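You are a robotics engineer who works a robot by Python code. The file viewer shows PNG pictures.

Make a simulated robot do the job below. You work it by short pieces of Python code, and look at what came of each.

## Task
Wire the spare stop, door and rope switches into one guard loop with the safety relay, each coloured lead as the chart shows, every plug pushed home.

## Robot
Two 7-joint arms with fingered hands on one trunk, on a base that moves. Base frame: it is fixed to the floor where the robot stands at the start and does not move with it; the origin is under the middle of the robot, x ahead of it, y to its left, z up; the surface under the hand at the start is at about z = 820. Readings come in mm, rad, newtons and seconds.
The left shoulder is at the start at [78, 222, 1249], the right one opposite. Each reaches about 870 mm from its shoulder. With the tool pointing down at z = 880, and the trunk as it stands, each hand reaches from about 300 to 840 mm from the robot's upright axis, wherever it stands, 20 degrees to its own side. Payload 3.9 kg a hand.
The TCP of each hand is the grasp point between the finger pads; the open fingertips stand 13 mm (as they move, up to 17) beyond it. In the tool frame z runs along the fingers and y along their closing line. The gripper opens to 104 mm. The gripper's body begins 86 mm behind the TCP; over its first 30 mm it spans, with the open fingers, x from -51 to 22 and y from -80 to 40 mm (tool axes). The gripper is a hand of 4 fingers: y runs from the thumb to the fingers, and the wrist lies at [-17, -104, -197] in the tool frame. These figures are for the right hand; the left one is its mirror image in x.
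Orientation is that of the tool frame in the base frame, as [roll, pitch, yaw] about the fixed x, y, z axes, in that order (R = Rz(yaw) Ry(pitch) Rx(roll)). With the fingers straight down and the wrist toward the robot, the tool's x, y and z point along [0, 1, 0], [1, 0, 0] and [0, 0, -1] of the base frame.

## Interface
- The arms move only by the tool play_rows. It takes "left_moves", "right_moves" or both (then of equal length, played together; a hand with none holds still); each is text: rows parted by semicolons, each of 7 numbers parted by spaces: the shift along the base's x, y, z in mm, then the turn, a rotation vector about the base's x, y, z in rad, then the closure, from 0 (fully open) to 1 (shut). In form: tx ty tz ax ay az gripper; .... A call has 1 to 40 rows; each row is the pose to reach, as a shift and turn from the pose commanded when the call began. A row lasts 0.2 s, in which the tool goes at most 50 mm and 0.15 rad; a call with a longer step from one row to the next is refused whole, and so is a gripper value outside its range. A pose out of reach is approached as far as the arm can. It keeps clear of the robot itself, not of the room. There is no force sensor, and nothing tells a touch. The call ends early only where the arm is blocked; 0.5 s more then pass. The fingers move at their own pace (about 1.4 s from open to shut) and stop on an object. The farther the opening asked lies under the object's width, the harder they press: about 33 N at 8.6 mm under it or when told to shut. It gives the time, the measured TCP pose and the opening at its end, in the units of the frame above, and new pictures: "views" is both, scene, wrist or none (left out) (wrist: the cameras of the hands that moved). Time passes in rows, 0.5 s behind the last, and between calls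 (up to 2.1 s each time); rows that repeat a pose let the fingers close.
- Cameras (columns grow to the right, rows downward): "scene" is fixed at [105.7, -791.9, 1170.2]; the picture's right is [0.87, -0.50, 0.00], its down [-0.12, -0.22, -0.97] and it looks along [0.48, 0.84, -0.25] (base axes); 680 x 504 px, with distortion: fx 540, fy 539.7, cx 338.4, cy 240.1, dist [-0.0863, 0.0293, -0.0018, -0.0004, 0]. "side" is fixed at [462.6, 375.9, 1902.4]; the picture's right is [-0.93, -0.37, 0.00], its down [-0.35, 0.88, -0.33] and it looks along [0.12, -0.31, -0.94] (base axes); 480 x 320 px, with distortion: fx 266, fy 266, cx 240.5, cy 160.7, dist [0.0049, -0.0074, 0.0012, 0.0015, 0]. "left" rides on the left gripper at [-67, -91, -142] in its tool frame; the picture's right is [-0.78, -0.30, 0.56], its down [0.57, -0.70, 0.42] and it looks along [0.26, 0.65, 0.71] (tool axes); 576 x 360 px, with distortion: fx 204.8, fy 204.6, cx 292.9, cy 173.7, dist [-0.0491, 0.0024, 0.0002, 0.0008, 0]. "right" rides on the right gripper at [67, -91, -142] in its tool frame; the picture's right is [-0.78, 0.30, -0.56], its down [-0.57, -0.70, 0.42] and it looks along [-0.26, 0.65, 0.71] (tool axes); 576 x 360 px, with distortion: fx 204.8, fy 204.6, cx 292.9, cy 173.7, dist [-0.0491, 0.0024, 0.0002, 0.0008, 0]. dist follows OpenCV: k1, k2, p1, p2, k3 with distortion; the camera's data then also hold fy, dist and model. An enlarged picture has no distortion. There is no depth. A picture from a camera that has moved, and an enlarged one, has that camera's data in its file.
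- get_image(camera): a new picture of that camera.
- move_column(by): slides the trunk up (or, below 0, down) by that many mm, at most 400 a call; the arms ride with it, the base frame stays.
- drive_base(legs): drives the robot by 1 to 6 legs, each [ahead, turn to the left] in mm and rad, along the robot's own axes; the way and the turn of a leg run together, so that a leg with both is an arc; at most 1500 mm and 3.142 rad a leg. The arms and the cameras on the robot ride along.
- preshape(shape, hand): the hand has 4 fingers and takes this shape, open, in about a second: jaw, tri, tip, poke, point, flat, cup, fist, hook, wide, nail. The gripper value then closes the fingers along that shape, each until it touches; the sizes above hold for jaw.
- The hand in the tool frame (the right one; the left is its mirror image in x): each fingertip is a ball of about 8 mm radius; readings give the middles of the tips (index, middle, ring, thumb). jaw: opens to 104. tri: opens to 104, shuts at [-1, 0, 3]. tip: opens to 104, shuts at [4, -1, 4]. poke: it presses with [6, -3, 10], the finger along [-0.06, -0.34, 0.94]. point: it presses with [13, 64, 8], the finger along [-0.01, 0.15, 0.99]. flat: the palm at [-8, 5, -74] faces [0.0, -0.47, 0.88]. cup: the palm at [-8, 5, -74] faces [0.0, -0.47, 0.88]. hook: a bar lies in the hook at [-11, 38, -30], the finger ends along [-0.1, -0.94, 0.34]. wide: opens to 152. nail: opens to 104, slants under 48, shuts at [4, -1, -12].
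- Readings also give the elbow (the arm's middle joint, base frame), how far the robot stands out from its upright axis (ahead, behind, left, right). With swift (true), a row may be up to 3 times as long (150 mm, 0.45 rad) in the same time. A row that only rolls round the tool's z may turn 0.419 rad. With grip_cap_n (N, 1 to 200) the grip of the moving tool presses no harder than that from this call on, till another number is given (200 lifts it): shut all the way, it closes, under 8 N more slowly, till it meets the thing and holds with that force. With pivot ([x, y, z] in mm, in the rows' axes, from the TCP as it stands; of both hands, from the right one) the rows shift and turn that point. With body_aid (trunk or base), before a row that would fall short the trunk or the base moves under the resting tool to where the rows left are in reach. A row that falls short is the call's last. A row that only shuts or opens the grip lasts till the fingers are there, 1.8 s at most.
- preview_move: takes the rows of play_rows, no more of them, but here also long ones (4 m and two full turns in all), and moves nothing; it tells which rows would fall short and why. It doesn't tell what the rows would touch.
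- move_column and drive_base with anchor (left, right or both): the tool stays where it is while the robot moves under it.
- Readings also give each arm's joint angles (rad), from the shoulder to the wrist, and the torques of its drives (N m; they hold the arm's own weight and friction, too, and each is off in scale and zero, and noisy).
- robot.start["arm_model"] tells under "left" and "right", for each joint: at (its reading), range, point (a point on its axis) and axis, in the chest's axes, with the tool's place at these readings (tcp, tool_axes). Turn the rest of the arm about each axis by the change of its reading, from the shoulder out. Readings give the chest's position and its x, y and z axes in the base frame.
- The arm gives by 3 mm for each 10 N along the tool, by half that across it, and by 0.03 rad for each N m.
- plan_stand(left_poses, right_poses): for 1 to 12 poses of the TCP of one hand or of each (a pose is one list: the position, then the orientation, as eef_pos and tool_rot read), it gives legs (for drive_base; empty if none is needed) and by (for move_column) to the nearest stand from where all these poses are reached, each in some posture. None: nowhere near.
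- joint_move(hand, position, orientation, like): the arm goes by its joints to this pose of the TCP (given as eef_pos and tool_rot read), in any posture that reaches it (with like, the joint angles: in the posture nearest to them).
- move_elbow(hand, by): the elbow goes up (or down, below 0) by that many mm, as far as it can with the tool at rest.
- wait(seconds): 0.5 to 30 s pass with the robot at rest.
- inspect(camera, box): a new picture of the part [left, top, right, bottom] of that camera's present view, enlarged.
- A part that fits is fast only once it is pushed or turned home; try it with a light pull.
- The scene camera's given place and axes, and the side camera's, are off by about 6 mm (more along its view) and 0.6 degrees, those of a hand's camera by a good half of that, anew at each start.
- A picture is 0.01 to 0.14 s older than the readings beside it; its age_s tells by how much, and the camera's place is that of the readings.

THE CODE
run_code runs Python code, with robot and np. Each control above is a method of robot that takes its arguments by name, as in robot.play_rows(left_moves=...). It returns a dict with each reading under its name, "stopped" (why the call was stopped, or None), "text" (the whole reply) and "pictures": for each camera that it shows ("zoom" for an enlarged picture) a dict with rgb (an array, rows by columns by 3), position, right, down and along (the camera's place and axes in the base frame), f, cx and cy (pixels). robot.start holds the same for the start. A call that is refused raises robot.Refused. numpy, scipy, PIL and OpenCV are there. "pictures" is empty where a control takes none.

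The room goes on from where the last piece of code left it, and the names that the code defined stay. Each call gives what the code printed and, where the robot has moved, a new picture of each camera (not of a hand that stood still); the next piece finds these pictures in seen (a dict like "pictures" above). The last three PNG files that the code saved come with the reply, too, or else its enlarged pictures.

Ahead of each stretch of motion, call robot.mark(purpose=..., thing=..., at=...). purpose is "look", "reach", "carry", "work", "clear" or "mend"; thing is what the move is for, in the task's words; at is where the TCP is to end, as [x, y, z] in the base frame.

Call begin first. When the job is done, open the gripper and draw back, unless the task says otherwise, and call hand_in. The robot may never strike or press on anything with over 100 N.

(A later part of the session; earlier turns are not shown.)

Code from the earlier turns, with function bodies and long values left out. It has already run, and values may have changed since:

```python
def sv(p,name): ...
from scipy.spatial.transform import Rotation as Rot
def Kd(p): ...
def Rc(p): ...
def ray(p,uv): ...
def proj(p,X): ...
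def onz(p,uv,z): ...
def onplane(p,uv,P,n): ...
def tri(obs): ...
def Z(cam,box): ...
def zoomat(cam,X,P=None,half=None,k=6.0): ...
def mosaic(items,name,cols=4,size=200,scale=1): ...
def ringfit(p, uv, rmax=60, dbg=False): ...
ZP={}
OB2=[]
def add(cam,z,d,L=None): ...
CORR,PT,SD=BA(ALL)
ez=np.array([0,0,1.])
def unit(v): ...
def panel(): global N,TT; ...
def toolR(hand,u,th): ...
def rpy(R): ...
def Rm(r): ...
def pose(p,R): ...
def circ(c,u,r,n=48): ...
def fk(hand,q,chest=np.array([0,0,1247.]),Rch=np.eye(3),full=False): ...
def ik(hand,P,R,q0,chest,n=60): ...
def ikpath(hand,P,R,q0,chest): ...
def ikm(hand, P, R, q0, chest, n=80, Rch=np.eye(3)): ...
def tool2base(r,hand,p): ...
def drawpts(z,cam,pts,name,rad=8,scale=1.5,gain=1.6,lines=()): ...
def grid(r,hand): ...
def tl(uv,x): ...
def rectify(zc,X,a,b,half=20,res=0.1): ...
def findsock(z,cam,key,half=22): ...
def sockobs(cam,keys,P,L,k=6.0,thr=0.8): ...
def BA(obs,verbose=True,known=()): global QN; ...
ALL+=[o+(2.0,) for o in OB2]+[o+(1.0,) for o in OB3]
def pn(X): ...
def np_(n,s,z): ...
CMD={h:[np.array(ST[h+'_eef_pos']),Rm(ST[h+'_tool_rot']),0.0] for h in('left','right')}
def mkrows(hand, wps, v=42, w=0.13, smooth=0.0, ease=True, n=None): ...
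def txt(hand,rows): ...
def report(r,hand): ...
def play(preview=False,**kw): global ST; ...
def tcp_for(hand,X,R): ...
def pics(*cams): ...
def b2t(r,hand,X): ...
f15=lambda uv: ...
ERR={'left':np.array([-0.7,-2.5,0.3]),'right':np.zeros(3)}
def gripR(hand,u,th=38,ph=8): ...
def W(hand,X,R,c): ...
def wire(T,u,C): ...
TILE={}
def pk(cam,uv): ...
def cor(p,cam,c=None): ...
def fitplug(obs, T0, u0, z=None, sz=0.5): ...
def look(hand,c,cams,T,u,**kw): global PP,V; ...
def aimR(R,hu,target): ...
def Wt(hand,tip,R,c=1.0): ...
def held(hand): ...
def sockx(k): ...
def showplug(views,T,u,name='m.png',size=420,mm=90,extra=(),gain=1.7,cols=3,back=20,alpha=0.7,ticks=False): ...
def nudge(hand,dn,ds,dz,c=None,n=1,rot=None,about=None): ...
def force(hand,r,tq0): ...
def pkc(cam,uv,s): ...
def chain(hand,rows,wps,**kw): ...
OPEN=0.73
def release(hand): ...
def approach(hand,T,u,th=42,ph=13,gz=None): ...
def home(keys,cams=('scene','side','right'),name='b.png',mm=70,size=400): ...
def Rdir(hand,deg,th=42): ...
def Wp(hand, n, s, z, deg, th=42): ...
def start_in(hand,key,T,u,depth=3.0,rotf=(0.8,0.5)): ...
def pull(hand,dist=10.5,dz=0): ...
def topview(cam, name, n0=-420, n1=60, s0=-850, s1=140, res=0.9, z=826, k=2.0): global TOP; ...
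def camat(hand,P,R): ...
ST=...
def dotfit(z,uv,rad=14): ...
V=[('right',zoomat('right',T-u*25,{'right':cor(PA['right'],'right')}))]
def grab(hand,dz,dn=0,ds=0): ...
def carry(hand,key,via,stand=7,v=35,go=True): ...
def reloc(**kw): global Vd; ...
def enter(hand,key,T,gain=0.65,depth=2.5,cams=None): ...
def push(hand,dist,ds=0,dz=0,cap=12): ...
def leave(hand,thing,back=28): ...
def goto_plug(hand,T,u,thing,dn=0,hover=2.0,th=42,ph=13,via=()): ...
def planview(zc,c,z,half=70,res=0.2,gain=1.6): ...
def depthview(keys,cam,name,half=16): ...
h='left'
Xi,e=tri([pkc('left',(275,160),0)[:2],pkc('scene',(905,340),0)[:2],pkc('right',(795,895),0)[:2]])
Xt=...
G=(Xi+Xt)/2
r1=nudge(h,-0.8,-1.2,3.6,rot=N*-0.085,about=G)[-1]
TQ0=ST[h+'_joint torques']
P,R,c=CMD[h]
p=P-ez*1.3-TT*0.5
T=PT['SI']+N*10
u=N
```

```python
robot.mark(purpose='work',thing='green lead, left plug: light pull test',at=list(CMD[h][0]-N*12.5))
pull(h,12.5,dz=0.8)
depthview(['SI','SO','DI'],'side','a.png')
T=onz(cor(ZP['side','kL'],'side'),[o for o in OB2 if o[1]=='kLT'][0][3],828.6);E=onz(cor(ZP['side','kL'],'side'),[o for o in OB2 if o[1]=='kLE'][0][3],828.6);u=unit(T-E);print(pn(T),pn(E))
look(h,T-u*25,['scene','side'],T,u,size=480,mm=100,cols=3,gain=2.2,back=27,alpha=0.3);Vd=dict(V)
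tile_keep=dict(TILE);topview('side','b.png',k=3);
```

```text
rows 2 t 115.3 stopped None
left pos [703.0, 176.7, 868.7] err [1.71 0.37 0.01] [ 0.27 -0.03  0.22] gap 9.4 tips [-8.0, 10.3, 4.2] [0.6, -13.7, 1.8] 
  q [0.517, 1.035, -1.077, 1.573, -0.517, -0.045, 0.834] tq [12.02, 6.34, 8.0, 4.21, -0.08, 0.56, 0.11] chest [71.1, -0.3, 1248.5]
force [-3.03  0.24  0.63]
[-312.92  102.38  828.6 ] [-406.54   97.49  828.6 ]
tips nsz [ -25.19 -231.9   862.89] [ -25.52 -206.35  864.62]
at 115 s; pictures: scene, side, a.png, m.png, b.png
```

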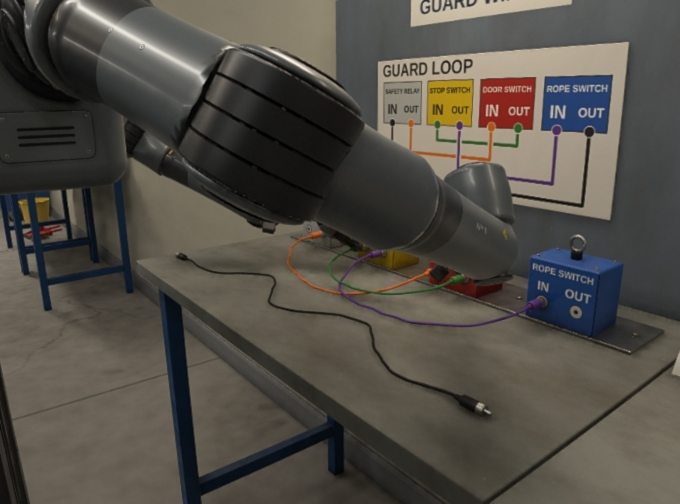

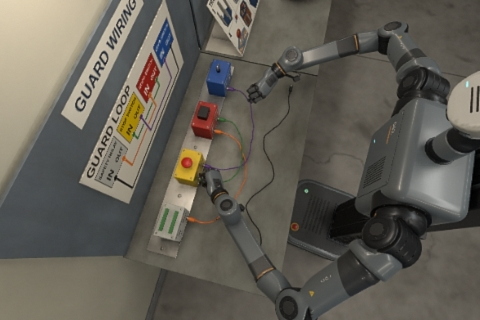

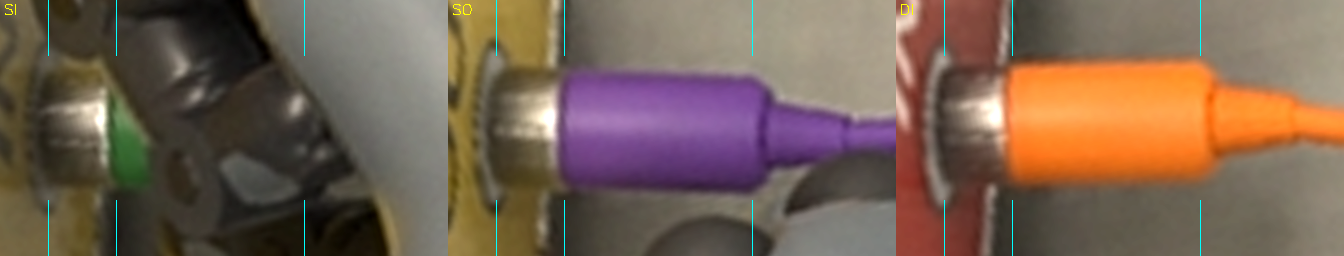

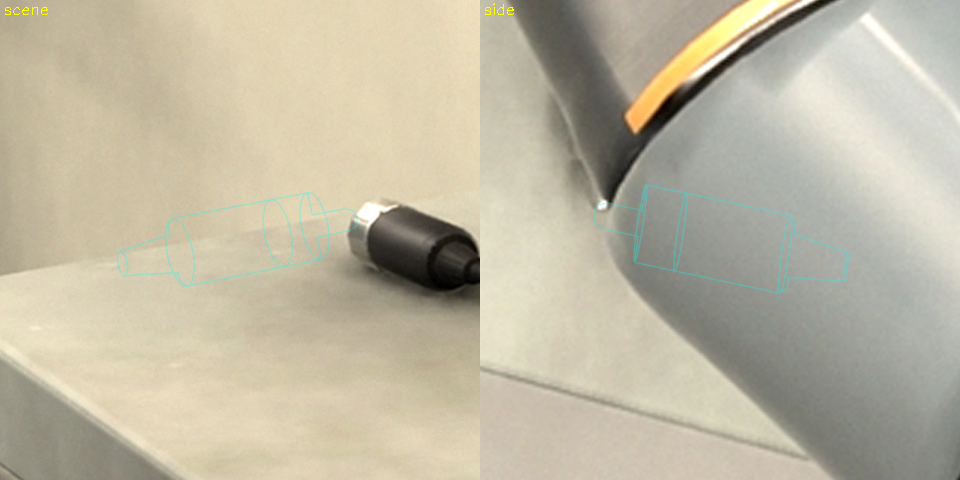

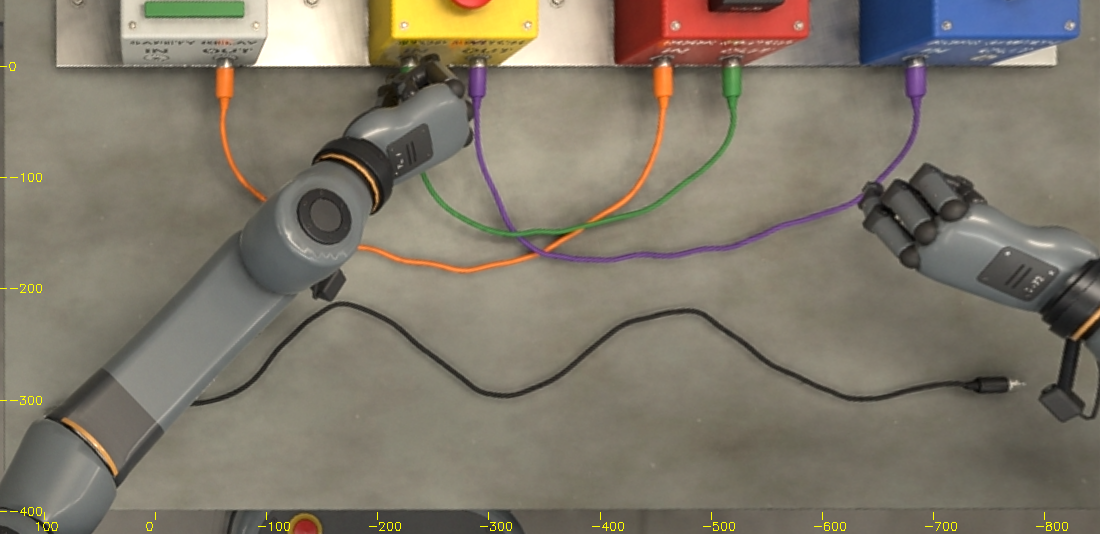

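```python
E=PT['kLE'].copy();E[2]=828.6;u=unit(T-E)
o=[pkc('side',(602,208),54),pkc('scene',(472,275),0.5),pkc('scene',(383,235),35.5)]
T,u=fitplug(o,T,u,z=828.6);print(pn(T),np.degrees(u@N),pn(E))
leave(h,'green lead, left plug',back=32)
ERR['left']=np.array([0.5,0.0,0.0]);w=approach(h,T,u)
rows=chain(h,[],[(w[0]+ez*55+N*20-TT*20,w[1],OPEN),(w[0]+ez*22,w[1],OPEN)],smooth=0.8)
play(preview=True,left=rows+[w])
robot.mark(purpose='reach',thing='black lead, left plug',at=list(w[0]))
```

```text
fit res mm [0.79, 0.87, 1.49]
[-315.31  101.27  828.56] -6.496227538093539 [-309.64   48.4   828.6 ]
rows 4 t 117.5 stopped None
left pos [670.0, 172.9, 902.0] err [0.42 0.92 1.31] [ 0.2  -0.    0.19] gap 28.2 tips [-9.6, 21.2, 5.2] [0.2, -22.2, 2.0] 
  q [0.536, 1.185, -1.134, 1.785, -0.487, -0.141, 0.88] tq [12.75, 7.85, 8.32, 2.9, 0.01, 0.11, 0.04] chest [70.7, -0.4, 1248.5]
17 rows every row is in reach
left fingertips at the last pose, as now bent (base frame): [[402.0, 430.0, 826.0], [380.0, 400.0, 874.0], [371.0, 405.0, 892.0], [360.0, 416.0, 828.0]]
at 118 s; pictures: scene, left, side
```

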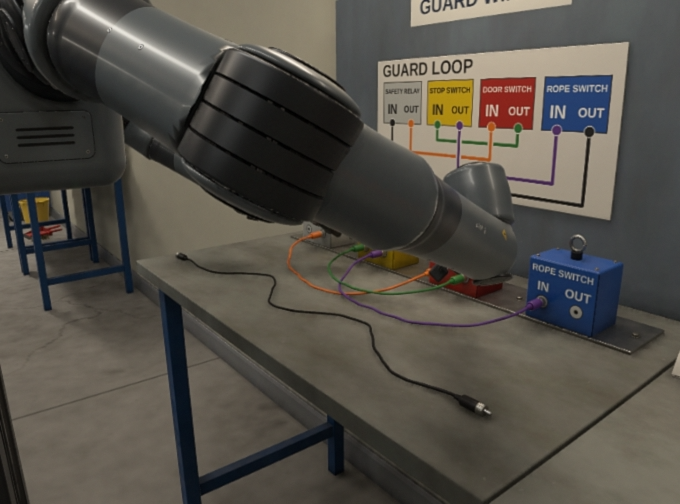

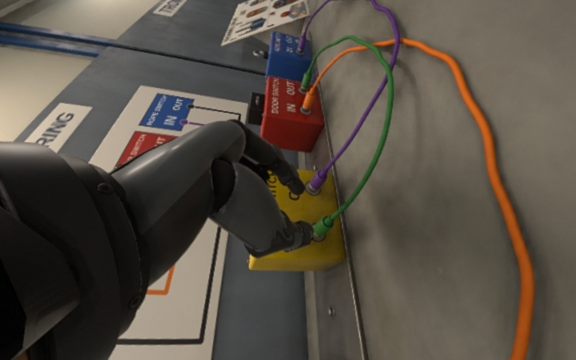

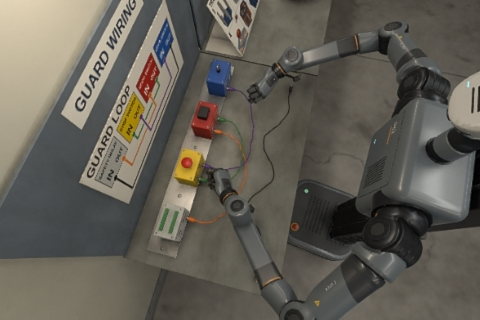

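```python
r=play(left=rows)
look(h,T-u*25,['left','scene','side'],T,u,size=480,mm=90,cols=3,gain=2.4,back=27,alpha=0.3);Vd=dict(V)
```

```text
rows 16 t 121.1 stopped None
left pos [380.2, 423.6, 857.0] err [1.31 0.07 1.99] [0.04 0.35 0.17] gap 28.2 tips [-9.6, 21.2, 5.2] [0.2, -22.2, 2.0] 
  q [-0.066, 1.422, -1.08, 2.304, -0.237, -1.717, 1.569] tq [3.75, 8.53, 4.44, 4.3, -1.17, -0.56, 0.06] chest [70.6, 0.0, 1248.7]
tips nsz [-287.98   71.72  849.94] [-331.89   64.26  852.42]
at 121 s; pictures: scene, left, side, m.png
```

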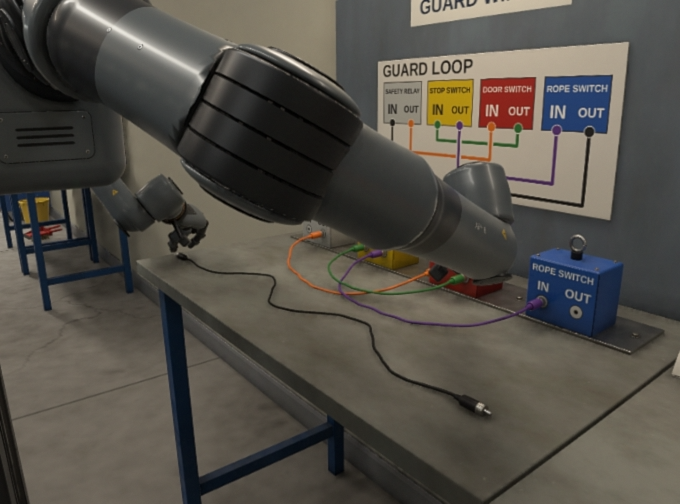

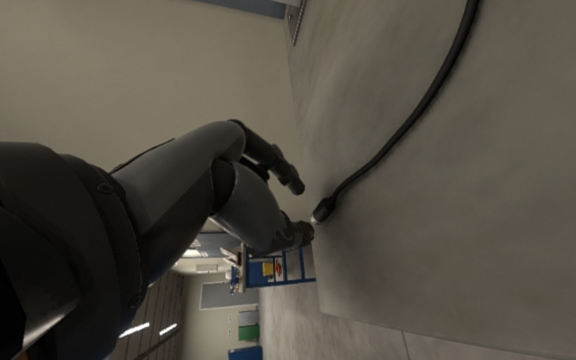

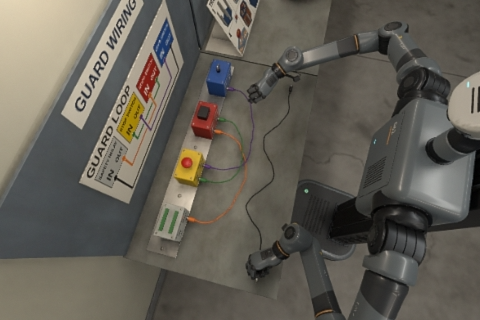

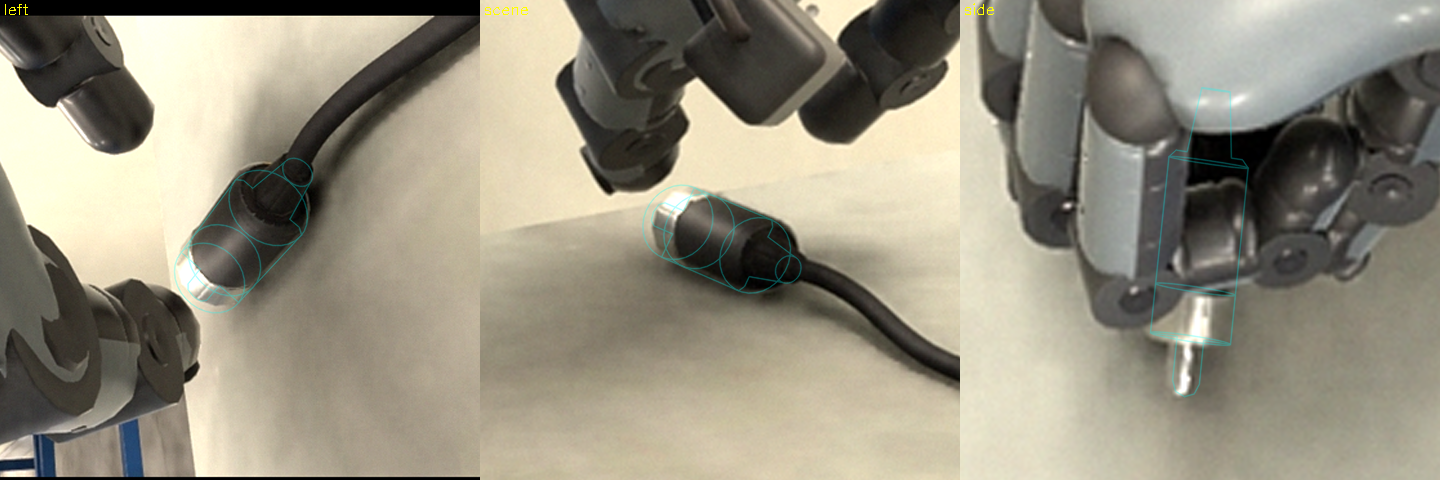

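```python
P,R,c=CMD[h];G=T-u*33.5+ez*22;Q=Rot.from_rotvec(u*-0.035).as_matrix();print((Q@(-N*22))[2])
p=G+Q@(P-G)+N*0.8;tq=ST[h+'_joint torques']
r=play(left=[(p-ez*a,Q@R,OPEN) for a in (13,20,23.2)]+[(p-ez*23.2,Q@R,1.0)],grip_cap_n=8);print(force(h,ST,tq))
print('nominal',b2t(ST,h,T),u@Rm(ST[h+'_tool_rot']))
look(h,T-u*28,['left','scene','side'],T,u,size=480,mm=70,cols=3,gain=2.6,back=27,alpha=0.3)
```

```text
-0.7647643654841567
rows 4 t 123.1 stopped None
left pos [384.3, 423.1, 835.7] err [ 4.78 -0.5   3.9 ] [ 0.23 -0.48 -0.09] gap 2.1 tips [-8.1, 11.7, 6.2] [1.1, -14.2, 3.1] 
  q [-0.045, 1.361, -1.134, 2.22, -0.307, -1.71, 1.616] tq [1.14, 7.03, 1.74, 3.39, 0.21, 0.11, 0.03] chest [69.5, -2.0, 1247.2]
[-2.44  0.56 -6.79]
nominal [21.32 -0.48 27.99] [0.73 0.17 0.66]
tips nsz [-293.14   69.69  828.16] [-320.47   66.89  831.36]
at 123 s; pictures: scene, left, side, m.png
```

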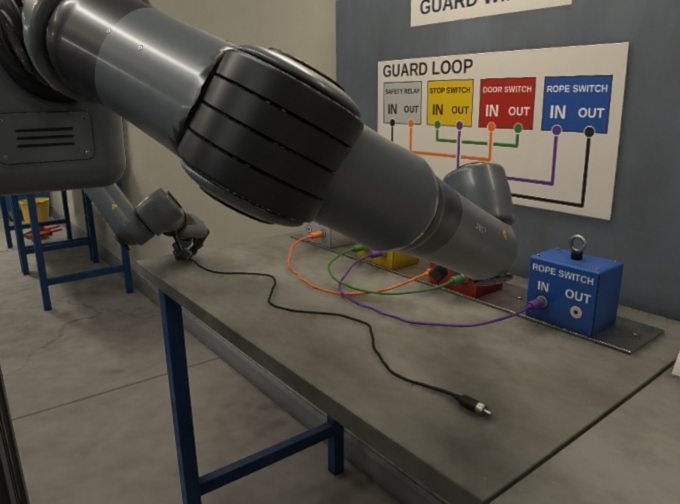

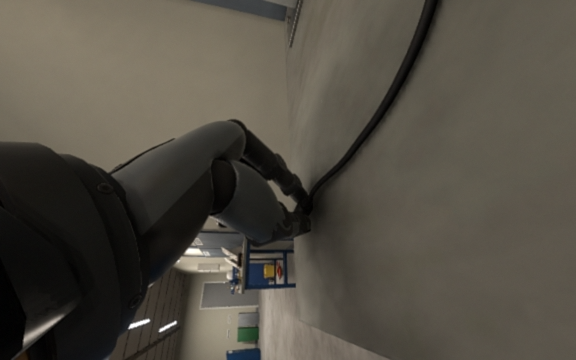

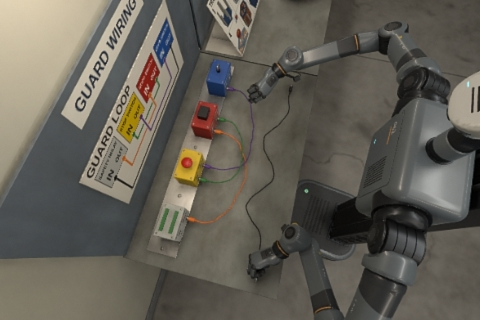

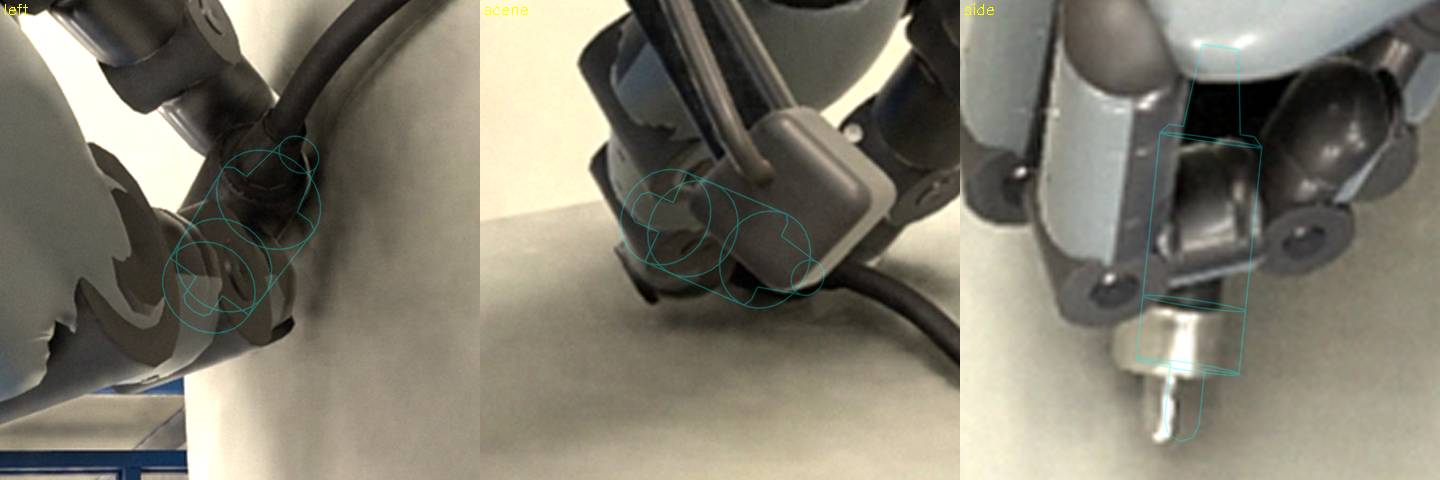

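```python
HT=np.array([19.8,4.8,29.2]);HU=unit([0.725,0.17,0.667]);ERR['left']=np.array([1.0,0.0,0.0])
rows=carry(h,'RI',[(-225,45,885,60),(-100,5,872,5)],stand=8,v=38)
robot.mark(purpose='carry',thing='black lead, left plug to safety relay IN',at=list(rows[-1][0]))
r=play(left=rows);TQ0=ST[h+'_joint torques']
T=PT['RI']-N*8;u=N
PP=pics('right','left');sockobs('right',['RI'],PP,ALL,k=6,thr=0.8);BA(ALL,False)
bk=dict(left=40,scene=8,side=8,right=12)
look(h,T-u*10,['left','scene','side','right'],T,u,size=560,mm=60,cols=2,gain=1.8,extra=sockx('RI'),back=bk,alpha=0.4);Vd=dict(V)
```

```text
19 rows every row is in reach
left fingertips at the last pose, as now bent (base frame): [[657.0, 379.0, 861.0], [631.0, 395.0, 910.0], [638.0, 403.0, 928.0], [654.0, 406.0, 865.0]]
rows 19 t 127.7 stopped None
left pos [655.1, 390.8, 869.1] err [ 1.09 -1.02 -0.08] [ 0.02 -0.01  0.15] gap 4.9 tips [-7.7, 10.2, 4.9] [1.1, -14.2, 3.1] 
  q [1.531, 1.297, -2.461, 1.356, -2.084, -0.668, 3.018] tq [14.53, 4.6, 5.04, -3.64, 0.54, -0.62, 0.0] chest [71.6, 0.5, 1246.4]
right RI 0.69 [ 0.5  -0.09]
tips nsz [-43.25 -12.56 861.97] [-42.29  13.2  865.38]
at 128 s; pictures: scene, left, side, m.png
```

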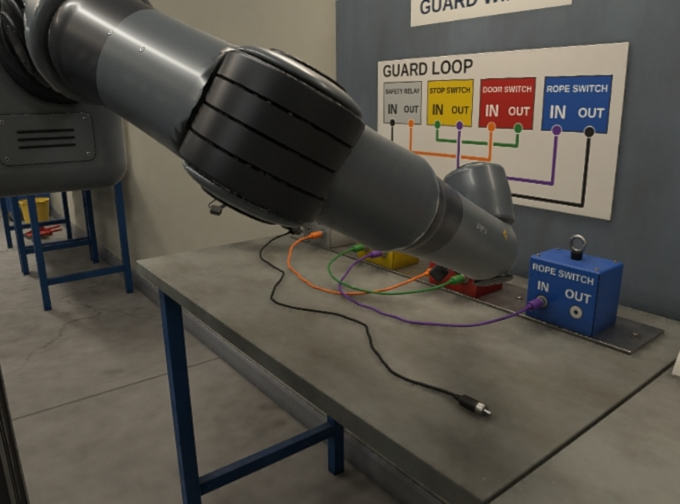

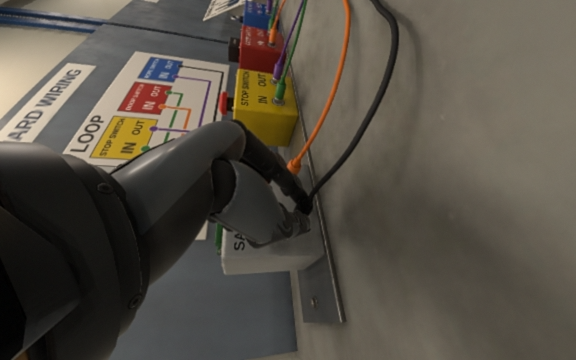

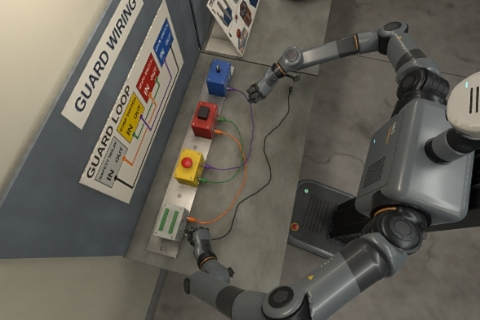

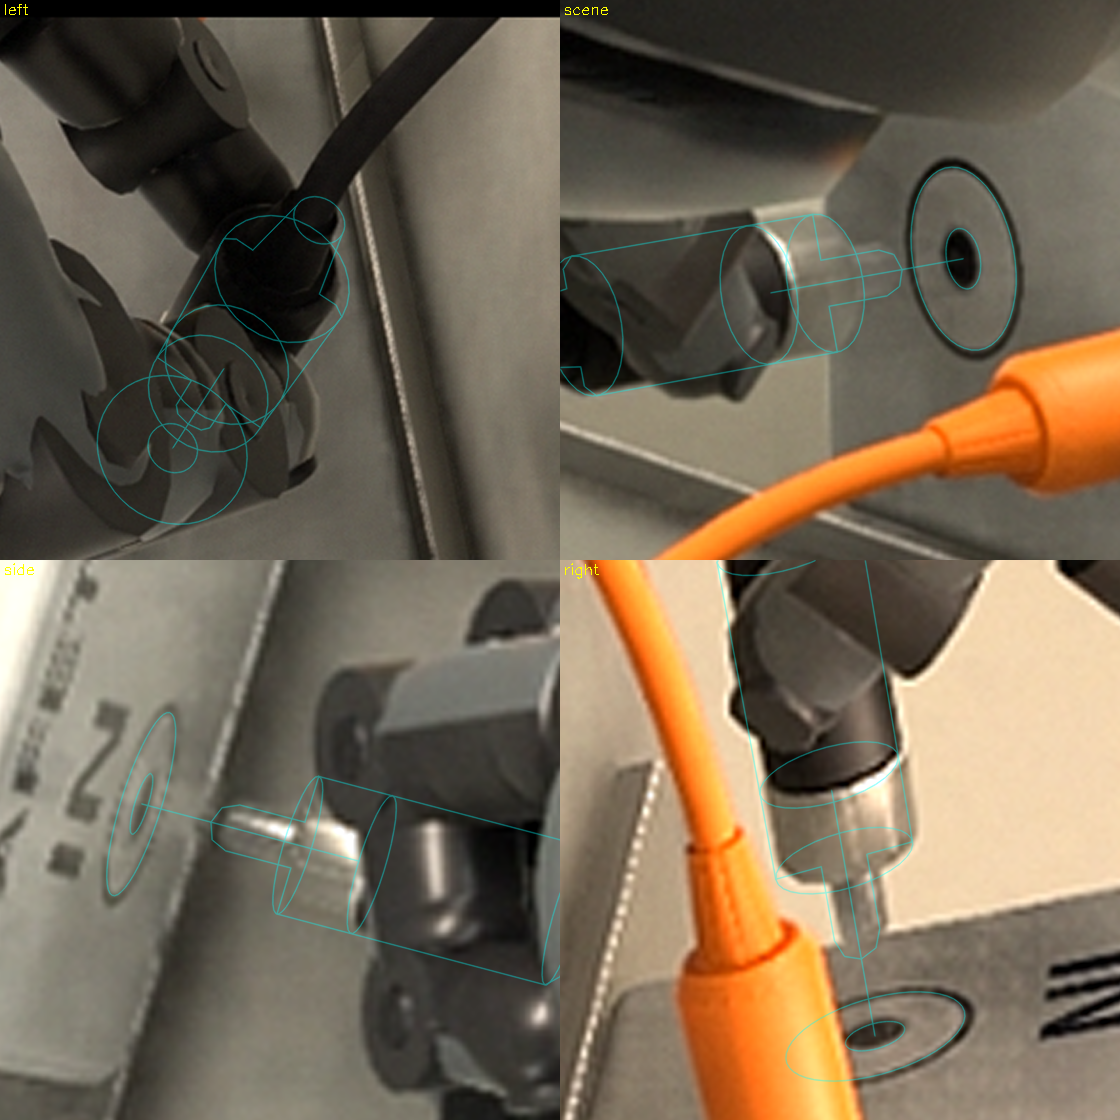

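```python
o=[pkc('side',(240,830),51.5),pkc('side',(372,866),35.5),pkc('right',(860,930),51.5),pkc('right',(836,764),35.5),pkc('scene',(879,270),51.5),pkc('scene',(757,290),35.5),pkc('left',(311,209),0.5)]
T,u=fitplug(o,T,u);print(pn(T)-pn(PT['RI']),np.degrees(u@TT),np.degrees(u[2]))
showplug(V,T,u,size=400,mm=50,cols=4,gain=2.0,extra=sockx('RI'),back=bk,alpha=0.35)
P,R,c=CMD[h]
play(preview=True,left=[(P+N*a,R,1) for a in (5,10,20,30,18)]+[(P-N*10+ez*30,R,1),(P-N*40+ez*60,R,1)])
print(ST['left_elbow'])
```

```text
fit res mm [0.45, 0.45, 0.24, 0.47, 0.2, 0.24, 0.19]
[-8.56  0.14  0.44] 0.9243892987888087 -0.6238699265258393
7 rows left hand would fall short: row 4, 7 (row 4: joint 3, 7 at its end (1 is at the shoulder); short by 12.0 mm and 0.017 rad; another posture of the arm reaches the last pose; with body_aid the robot looks for a place from which the rows are in reach)
left fingertips at the last pose, as now bent (base frame): [[616.0, 375.0, 922.0], [586.0, 388.0, 976.0], [594.0, 396.0, 993.0], [614.0, 401.0, 925.0]]
[333.3, 449.8, 1306.4]
at 128 s; pictures: scene, side, m.png
```

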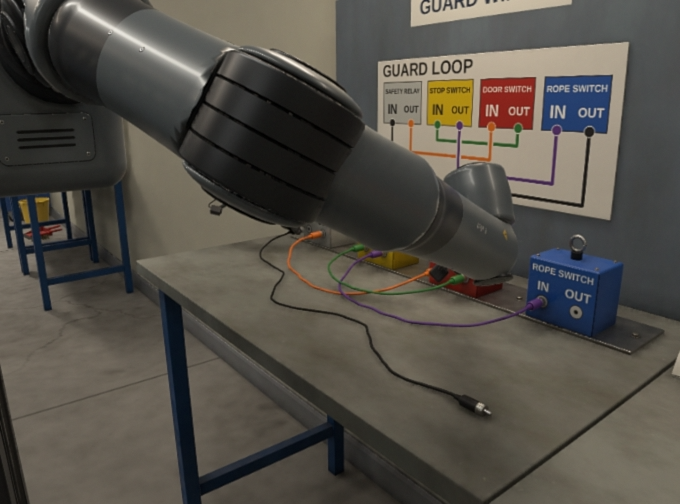

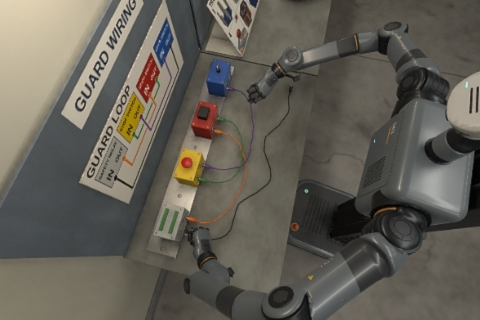

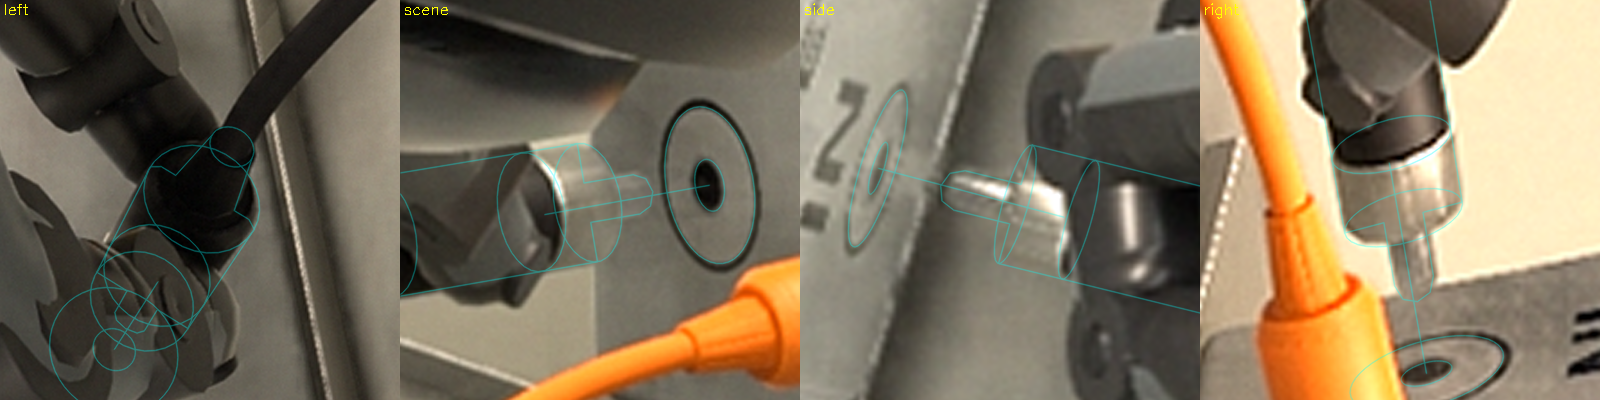

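```python
q0=np.array(ST['left_joint angles']);ch=np.array(ST['chest position']);p0,R0=fk(h,q0,ch);tip=p0+R0@HT
for rho in (-20,-12,-6,0,6,12,20):
    Q=Rot.from_rotvec(N*np.radians(rho)).as_matrix();out=[]
    for dn,dz in ((0,0),(32,0),(-20,35)):
        q,e,mg,pts=ikm(h,tip+Q@(p0-tip)+N*dn+ez*dz,Q@R0,q0,ch,n=120);out.append('%s e%.1f m%.2f'%(q,e,mg))
    print(rho,*out,sep='\n   ')
for dz in (-80,80):
    q,e,mg,pts=ikm(h,p0+N*32,R0,q0,ch+ez*dz,n=120);print(dz,q,e,mg)
```

```text
-20
   [ 1.32  1.22 -2.41  1.12 -1.98 -1.07  2.99] e8.7 m0.01
   [ 1.3   1.14 -2.39  0.98 -1.98 -1.08  2.99] e12.1 m0.01
   [ 1.47  1.35 -2.49  1.3  -2.03 -1.03  2.99] e7.8 m0.01
-12
   [ 1.42  1.25 -2.45  1.22 -2.02 -0.92  2.99] e5.5 m0.01
   [ 1.41  1.15 -2.48  1.08 -1.98 -0.96  2.99] e8.6 m0.01
   [ 1.58  1.38 -2.53  1.39 -2.07 -0.87  2.99] e5.2 m0.01
-6
   [ 1.47  1.28 -2.44  1.29 -2.07 -0.79  2.99] e3.4 m0.01
   [ 1.49  1.16 -2.52  1.15 -1.99 -0.85  2.99] e6.1 m0.01
   [ 1.64  1.4  -2.54  1.45 -2.11 -0.75  2.99] e3.4 m0.01
0
   [ 1.51  1.31 -2.43  1.36 -2.12 -0.65  2.99] e1.6 m0.01
   [ 1.54  1.17 -2.53  1.22 -2.03 -0.72  2.99] e4.0 m0.01
   [ 1.69  1.42 -2.54  1.51 -2.15 -0.61  2.99] e1.8 m0.01
6
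   [ 1.54  1.34 -2.39  1.42 -2.17 -0.51  2.99] e0.0 m0.01
   [ 1.58  1.19 -2.51  1.28 -2.07 -0.59  2.99] e2.1 m0.01
   [ 1.73  1.44 -2.52  1.57 -2.2  -0.47  2.99] e0.5 m0.01
12
   [ 1.59  1.34 -2.41  1.47 -2.16 -0.39  2.92] e0.0 m0.08
   [ 1.61  1.21 -2.48  1.34 -2.12 -0.45  2.99] e0.5 m0.01
   [ 1.77  1.44 -2.53  1.62 -2.21 -0.34  2.95] e0.0 m0.04
20
   [ 1.63  1.33 -2.42  1.52 -2.09 -0.24  2.78] e0.0 m0.15
   [ 1.65  1.2  -2.48  1.4  -2.11 -0.29  2.92] e0.0 m0.09
   [ 1.82  1.41 -2.55  1.66 -2.13 -0.2   2.81] e0.0 m0.02
-80 [ 1.86  1.32 -2.56  1.42 -2.17 -0.63  2.99] 61.93078678722319 0.009999999999999787
80 [ 1.23  1.04 -2.33  0.97 -2.03 -0.76  2.99] 3.085830104295238 0.009999999999999787
at 128 s; pictures: none, as the robot has not moved
```

```python
for rho in (14,18,22):
    rr=nudge(h,3,0,-0.4,n=3,rot=N*np.radians(rho),about=T-ERR[h]);P,R,c=rr[-1]
    print(rho);play(preview=True,left=rr+[(P+N*a,R,1) for a in (5,10,20,28,16)]+[(P-N*5+ez*20,R,1),(P-N*30+ez*40,R,1)])
```

```text
14
10 rows every row is in reach
left fingertips at the last pose, as now bent (base frame): [[629.0, 377.0, 898.0], [601.0, 377.0, 955.0], [609.0, 381.0, 974.0], [627.0, 401.0, 908.0]]
18
10 rows every row is in reach
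left fingertips at the last pose, as now bent (base frame): [[629.0, 377.0, 898.0], [602.0, 373.0, 955.0], [610.0, 376.0, 973.0], [627.0, 400.0, 909.0]]
22
10 rows every row is in reach
left fingertips at the last pose, as now bent (base frame): [[629.0, 378.0, 897.0], [602.0, 369.0, 954.0], [611.0, 371.0, 972.0], [627.0, 400.0, 910.0]]
at 128 s; pictures: scene, side
```

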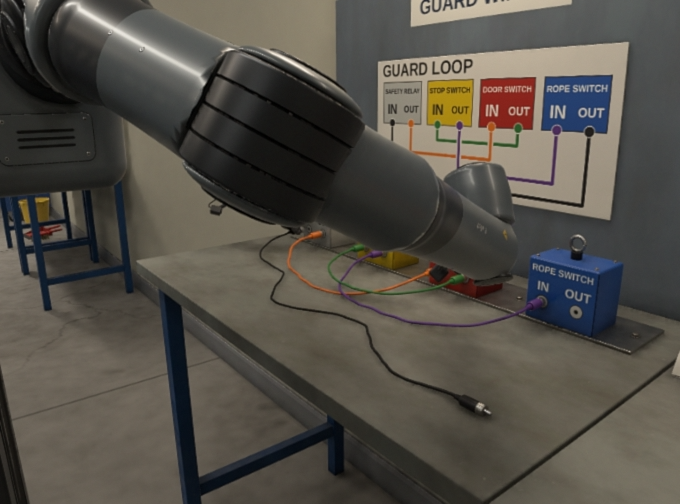

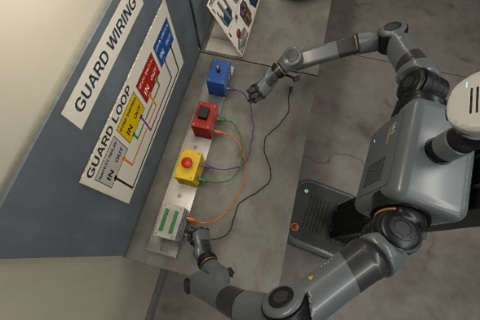

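```python
rr=nudge(h,1.5,0,-0.4,n=3,rot=N*np.radians(17),about=T-ERR[h]);P,R,c=rr[-1]
robot.mark(purpose='work',thing='black lead, left plug into safety relay IN',at=list(P+N*17))
r=play(left=rr+[(P+N*3,R,1.0)]);TQ0=ST[h+'_joint torques']
T=PT['RI']-N*4;u=N
PP=pics('right','left');sockobs('right',['RI'],PP,ALL,k=6,thr=0.65);BA(ALL,False)
look(h,T-u*10,['left','scene','side','right'],T,u,size=560,mm=50,cols=2,gain=1.8,extra=sockx('RI'),back=bk,alpha=0.4);Vd=dict(V)
```

```text
rows 4 t 128.9 stopped None
left pos [659.2, 388.5, 867.3] err [ 0.43 -1.7  -1.14] [ 0.25 -0.03  0.26] gap 4.9 tips [-7.7, 10.2, 4.9] [1.1, -14.2, 3.1] 
  q [1.609, 1.3, -2.428, 1.478, -2.087, -0.307, 2.824] tq [14.5, 3.26, 5.68, -3.5, 0.48, -0.48, 0.0] chest [70.6, 0.6, 1249.3]
right RI 0.69 [ 0.95 -0.09]
tips nsz [-39.49 -12.77 857.04] [-38.57  10.83 867.92]
at 129 s; pictures: scene, left, side, m.png
```

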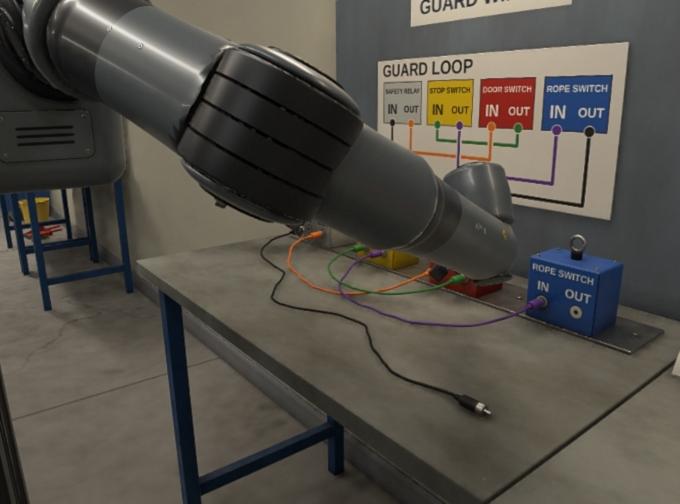

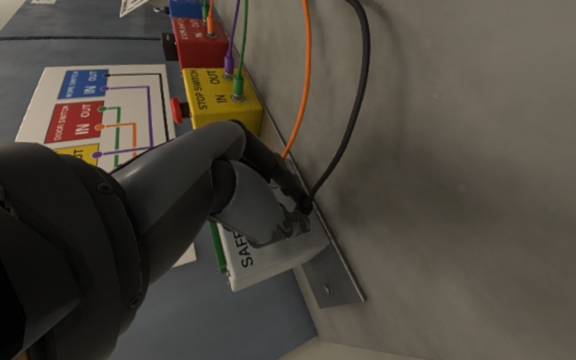

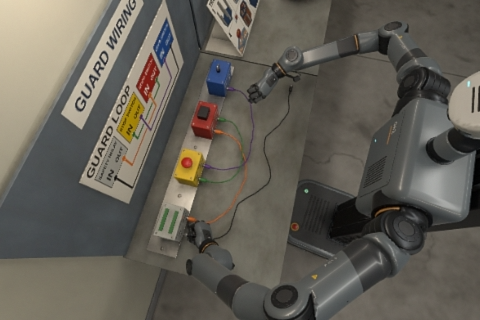

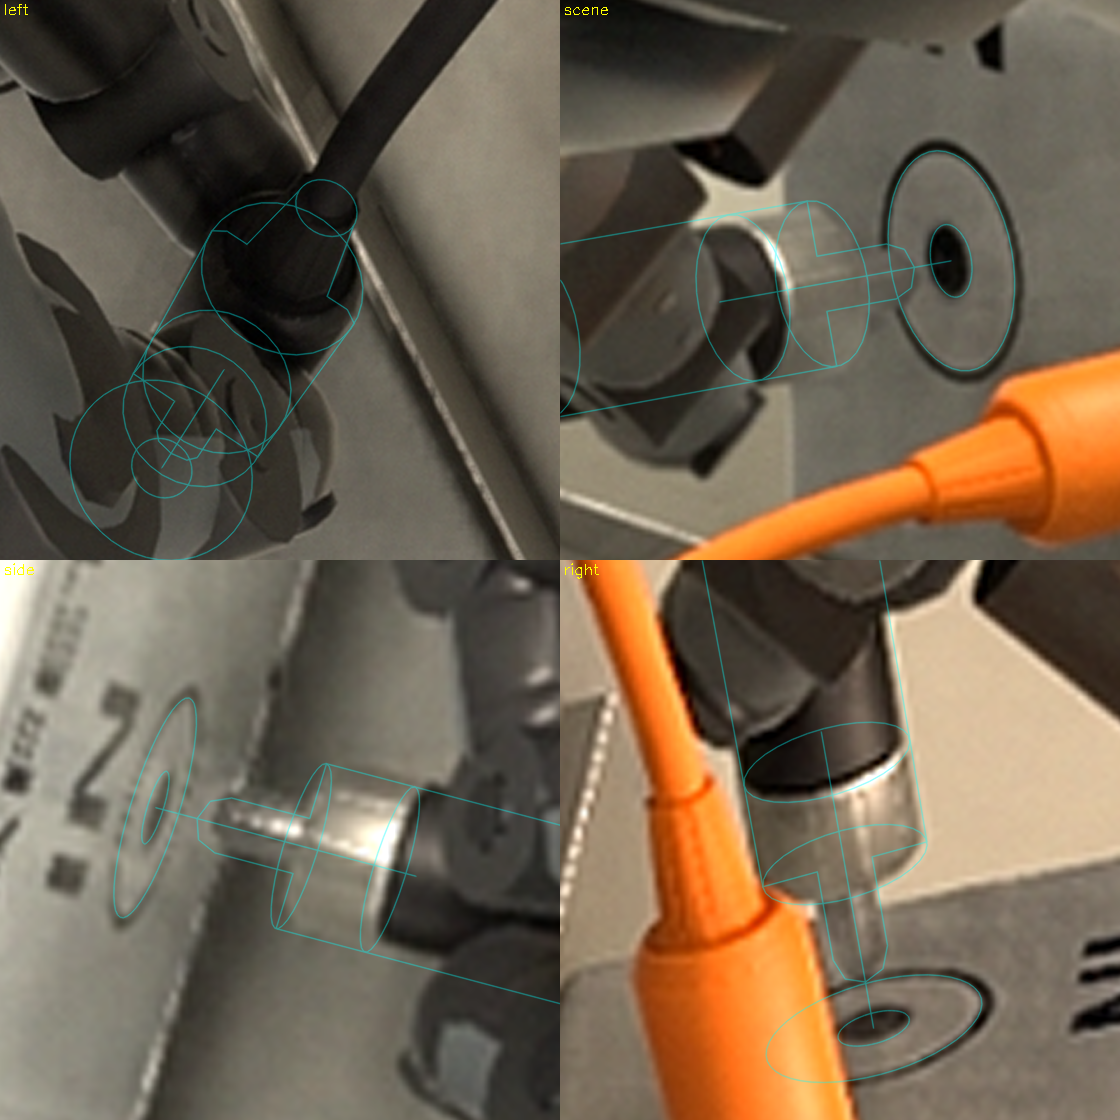

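```python
enter(h,'RI',PT['RI']-N*4.4-TT*0.4,gain=0.7,depth=3.0)
T=PT['RI']+N*2.5;u=N
look(h,T-u*10,['left','scene','side','right'],T,u,size=400,mm=50,cols=4,gain=2.0,extra=sockx('RI'),back=bk,alpha=0.35)
```

```text
rows 3 t 130.0 stopped None
left pos [667.1, 391.7, 869.3] err [1.04 0.22 0.86] [0.1  0.12 0.09] gap 5.0 tips [-7.7, 10.2, 4.9] [-0.1, -13.6, 3.6] 
  q [1.616, 1.272, -2.443, 1.449, -2.098, -0.321, 2.862] tq [15.77, 3.47, 5.94, -4.64, 0.53, -0.45, -0.08] chest [70.9, 1.0, 1249.3]
force [2.08 0.58 0.63]
moved [ 6.78  0.27 -0.17] tip should be [ 2.38 -0.13 -0.17]
tips nsz [-31.28 -10.69 859.06] [-30.7   12.42 868.62]
at 130 s; pictures: scene, left, side, m.png
```

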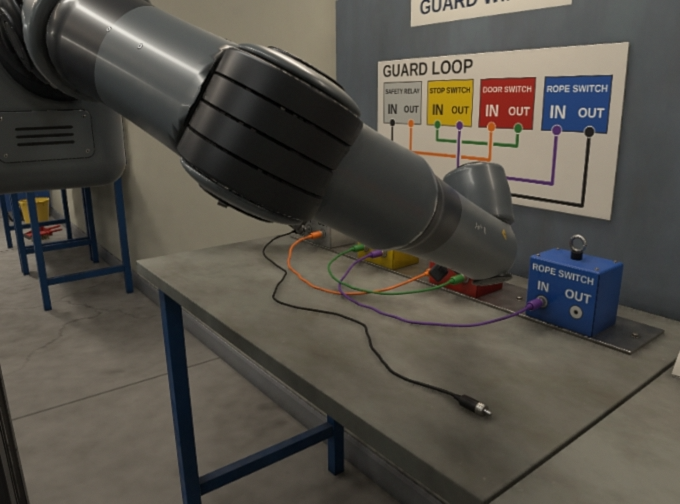

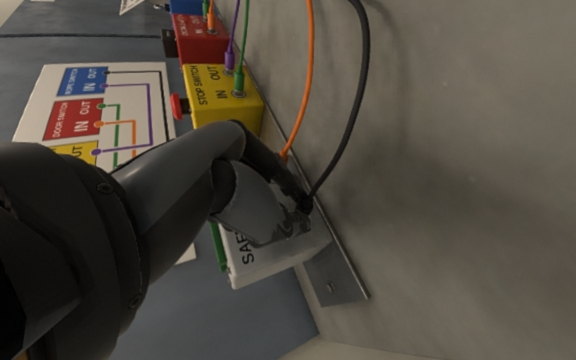

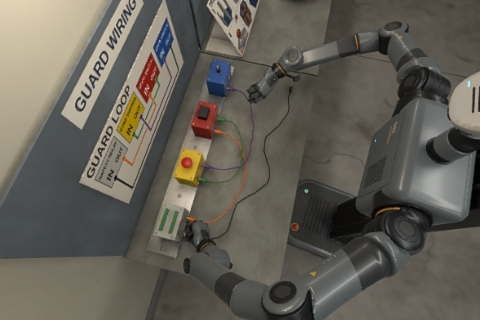

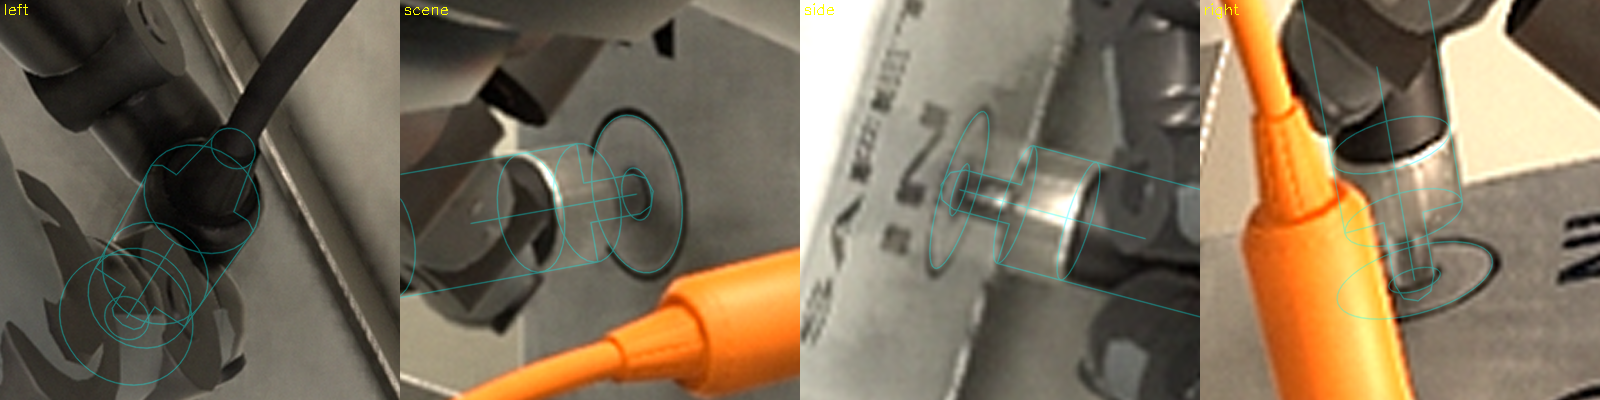

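```python
def push2(hand,dist,ds=0,dz=0,cap=14):
    P,R,c=CMD[hand];p=P+TT*ds+ez*dz;n=int(np.ceil((dist-0.5)/3.0))
    r=play(**{hand:[(p+N*a,R,1.0) for a in np.linspace(0.5,dist,n+1)]},grip_cap_n=cap);print('force',force(hand,ST,TQ0))
push2(h,17,0.2,-0.8)
T=PT['RI']+N*10;u=N
look(h,T-u*25,['left','scene','side','right'],T,u,size=400,mm=60,cols=4,gain=2.2,back=dict(left=35,scene=22,side=20,right=22),alpha=0.3,extra=sockx('RI')[1:2])
depthview(['RI','RO','SI'],'side','a.png')
```

```text
rows 7 t 131.7 stopped None
left pos [675.4, 393.3, 868.3] err [-7.48 -0.69  0.66] [0.09 0.41 0.18] gap 5.0 tips [-7.7, 10.2, 4.9] [1.5, -12.8, 2.2] 
  q [1.627, 1.223, -2.471, 1.4, -2.114, -0.342, 2.929] tq [21.52, 3.97, 9.07, -10.82, 0.86, -0.34, -0.45] chest [66.6, -0.9, 1249.0]
force [16.19  1.79  0.82]
tips nsz [-22.88 -10.23 858.06] [-21.91  11.83 869.6 ]
at 132 s; pictures: scene, left, side, m.png, a.png
```

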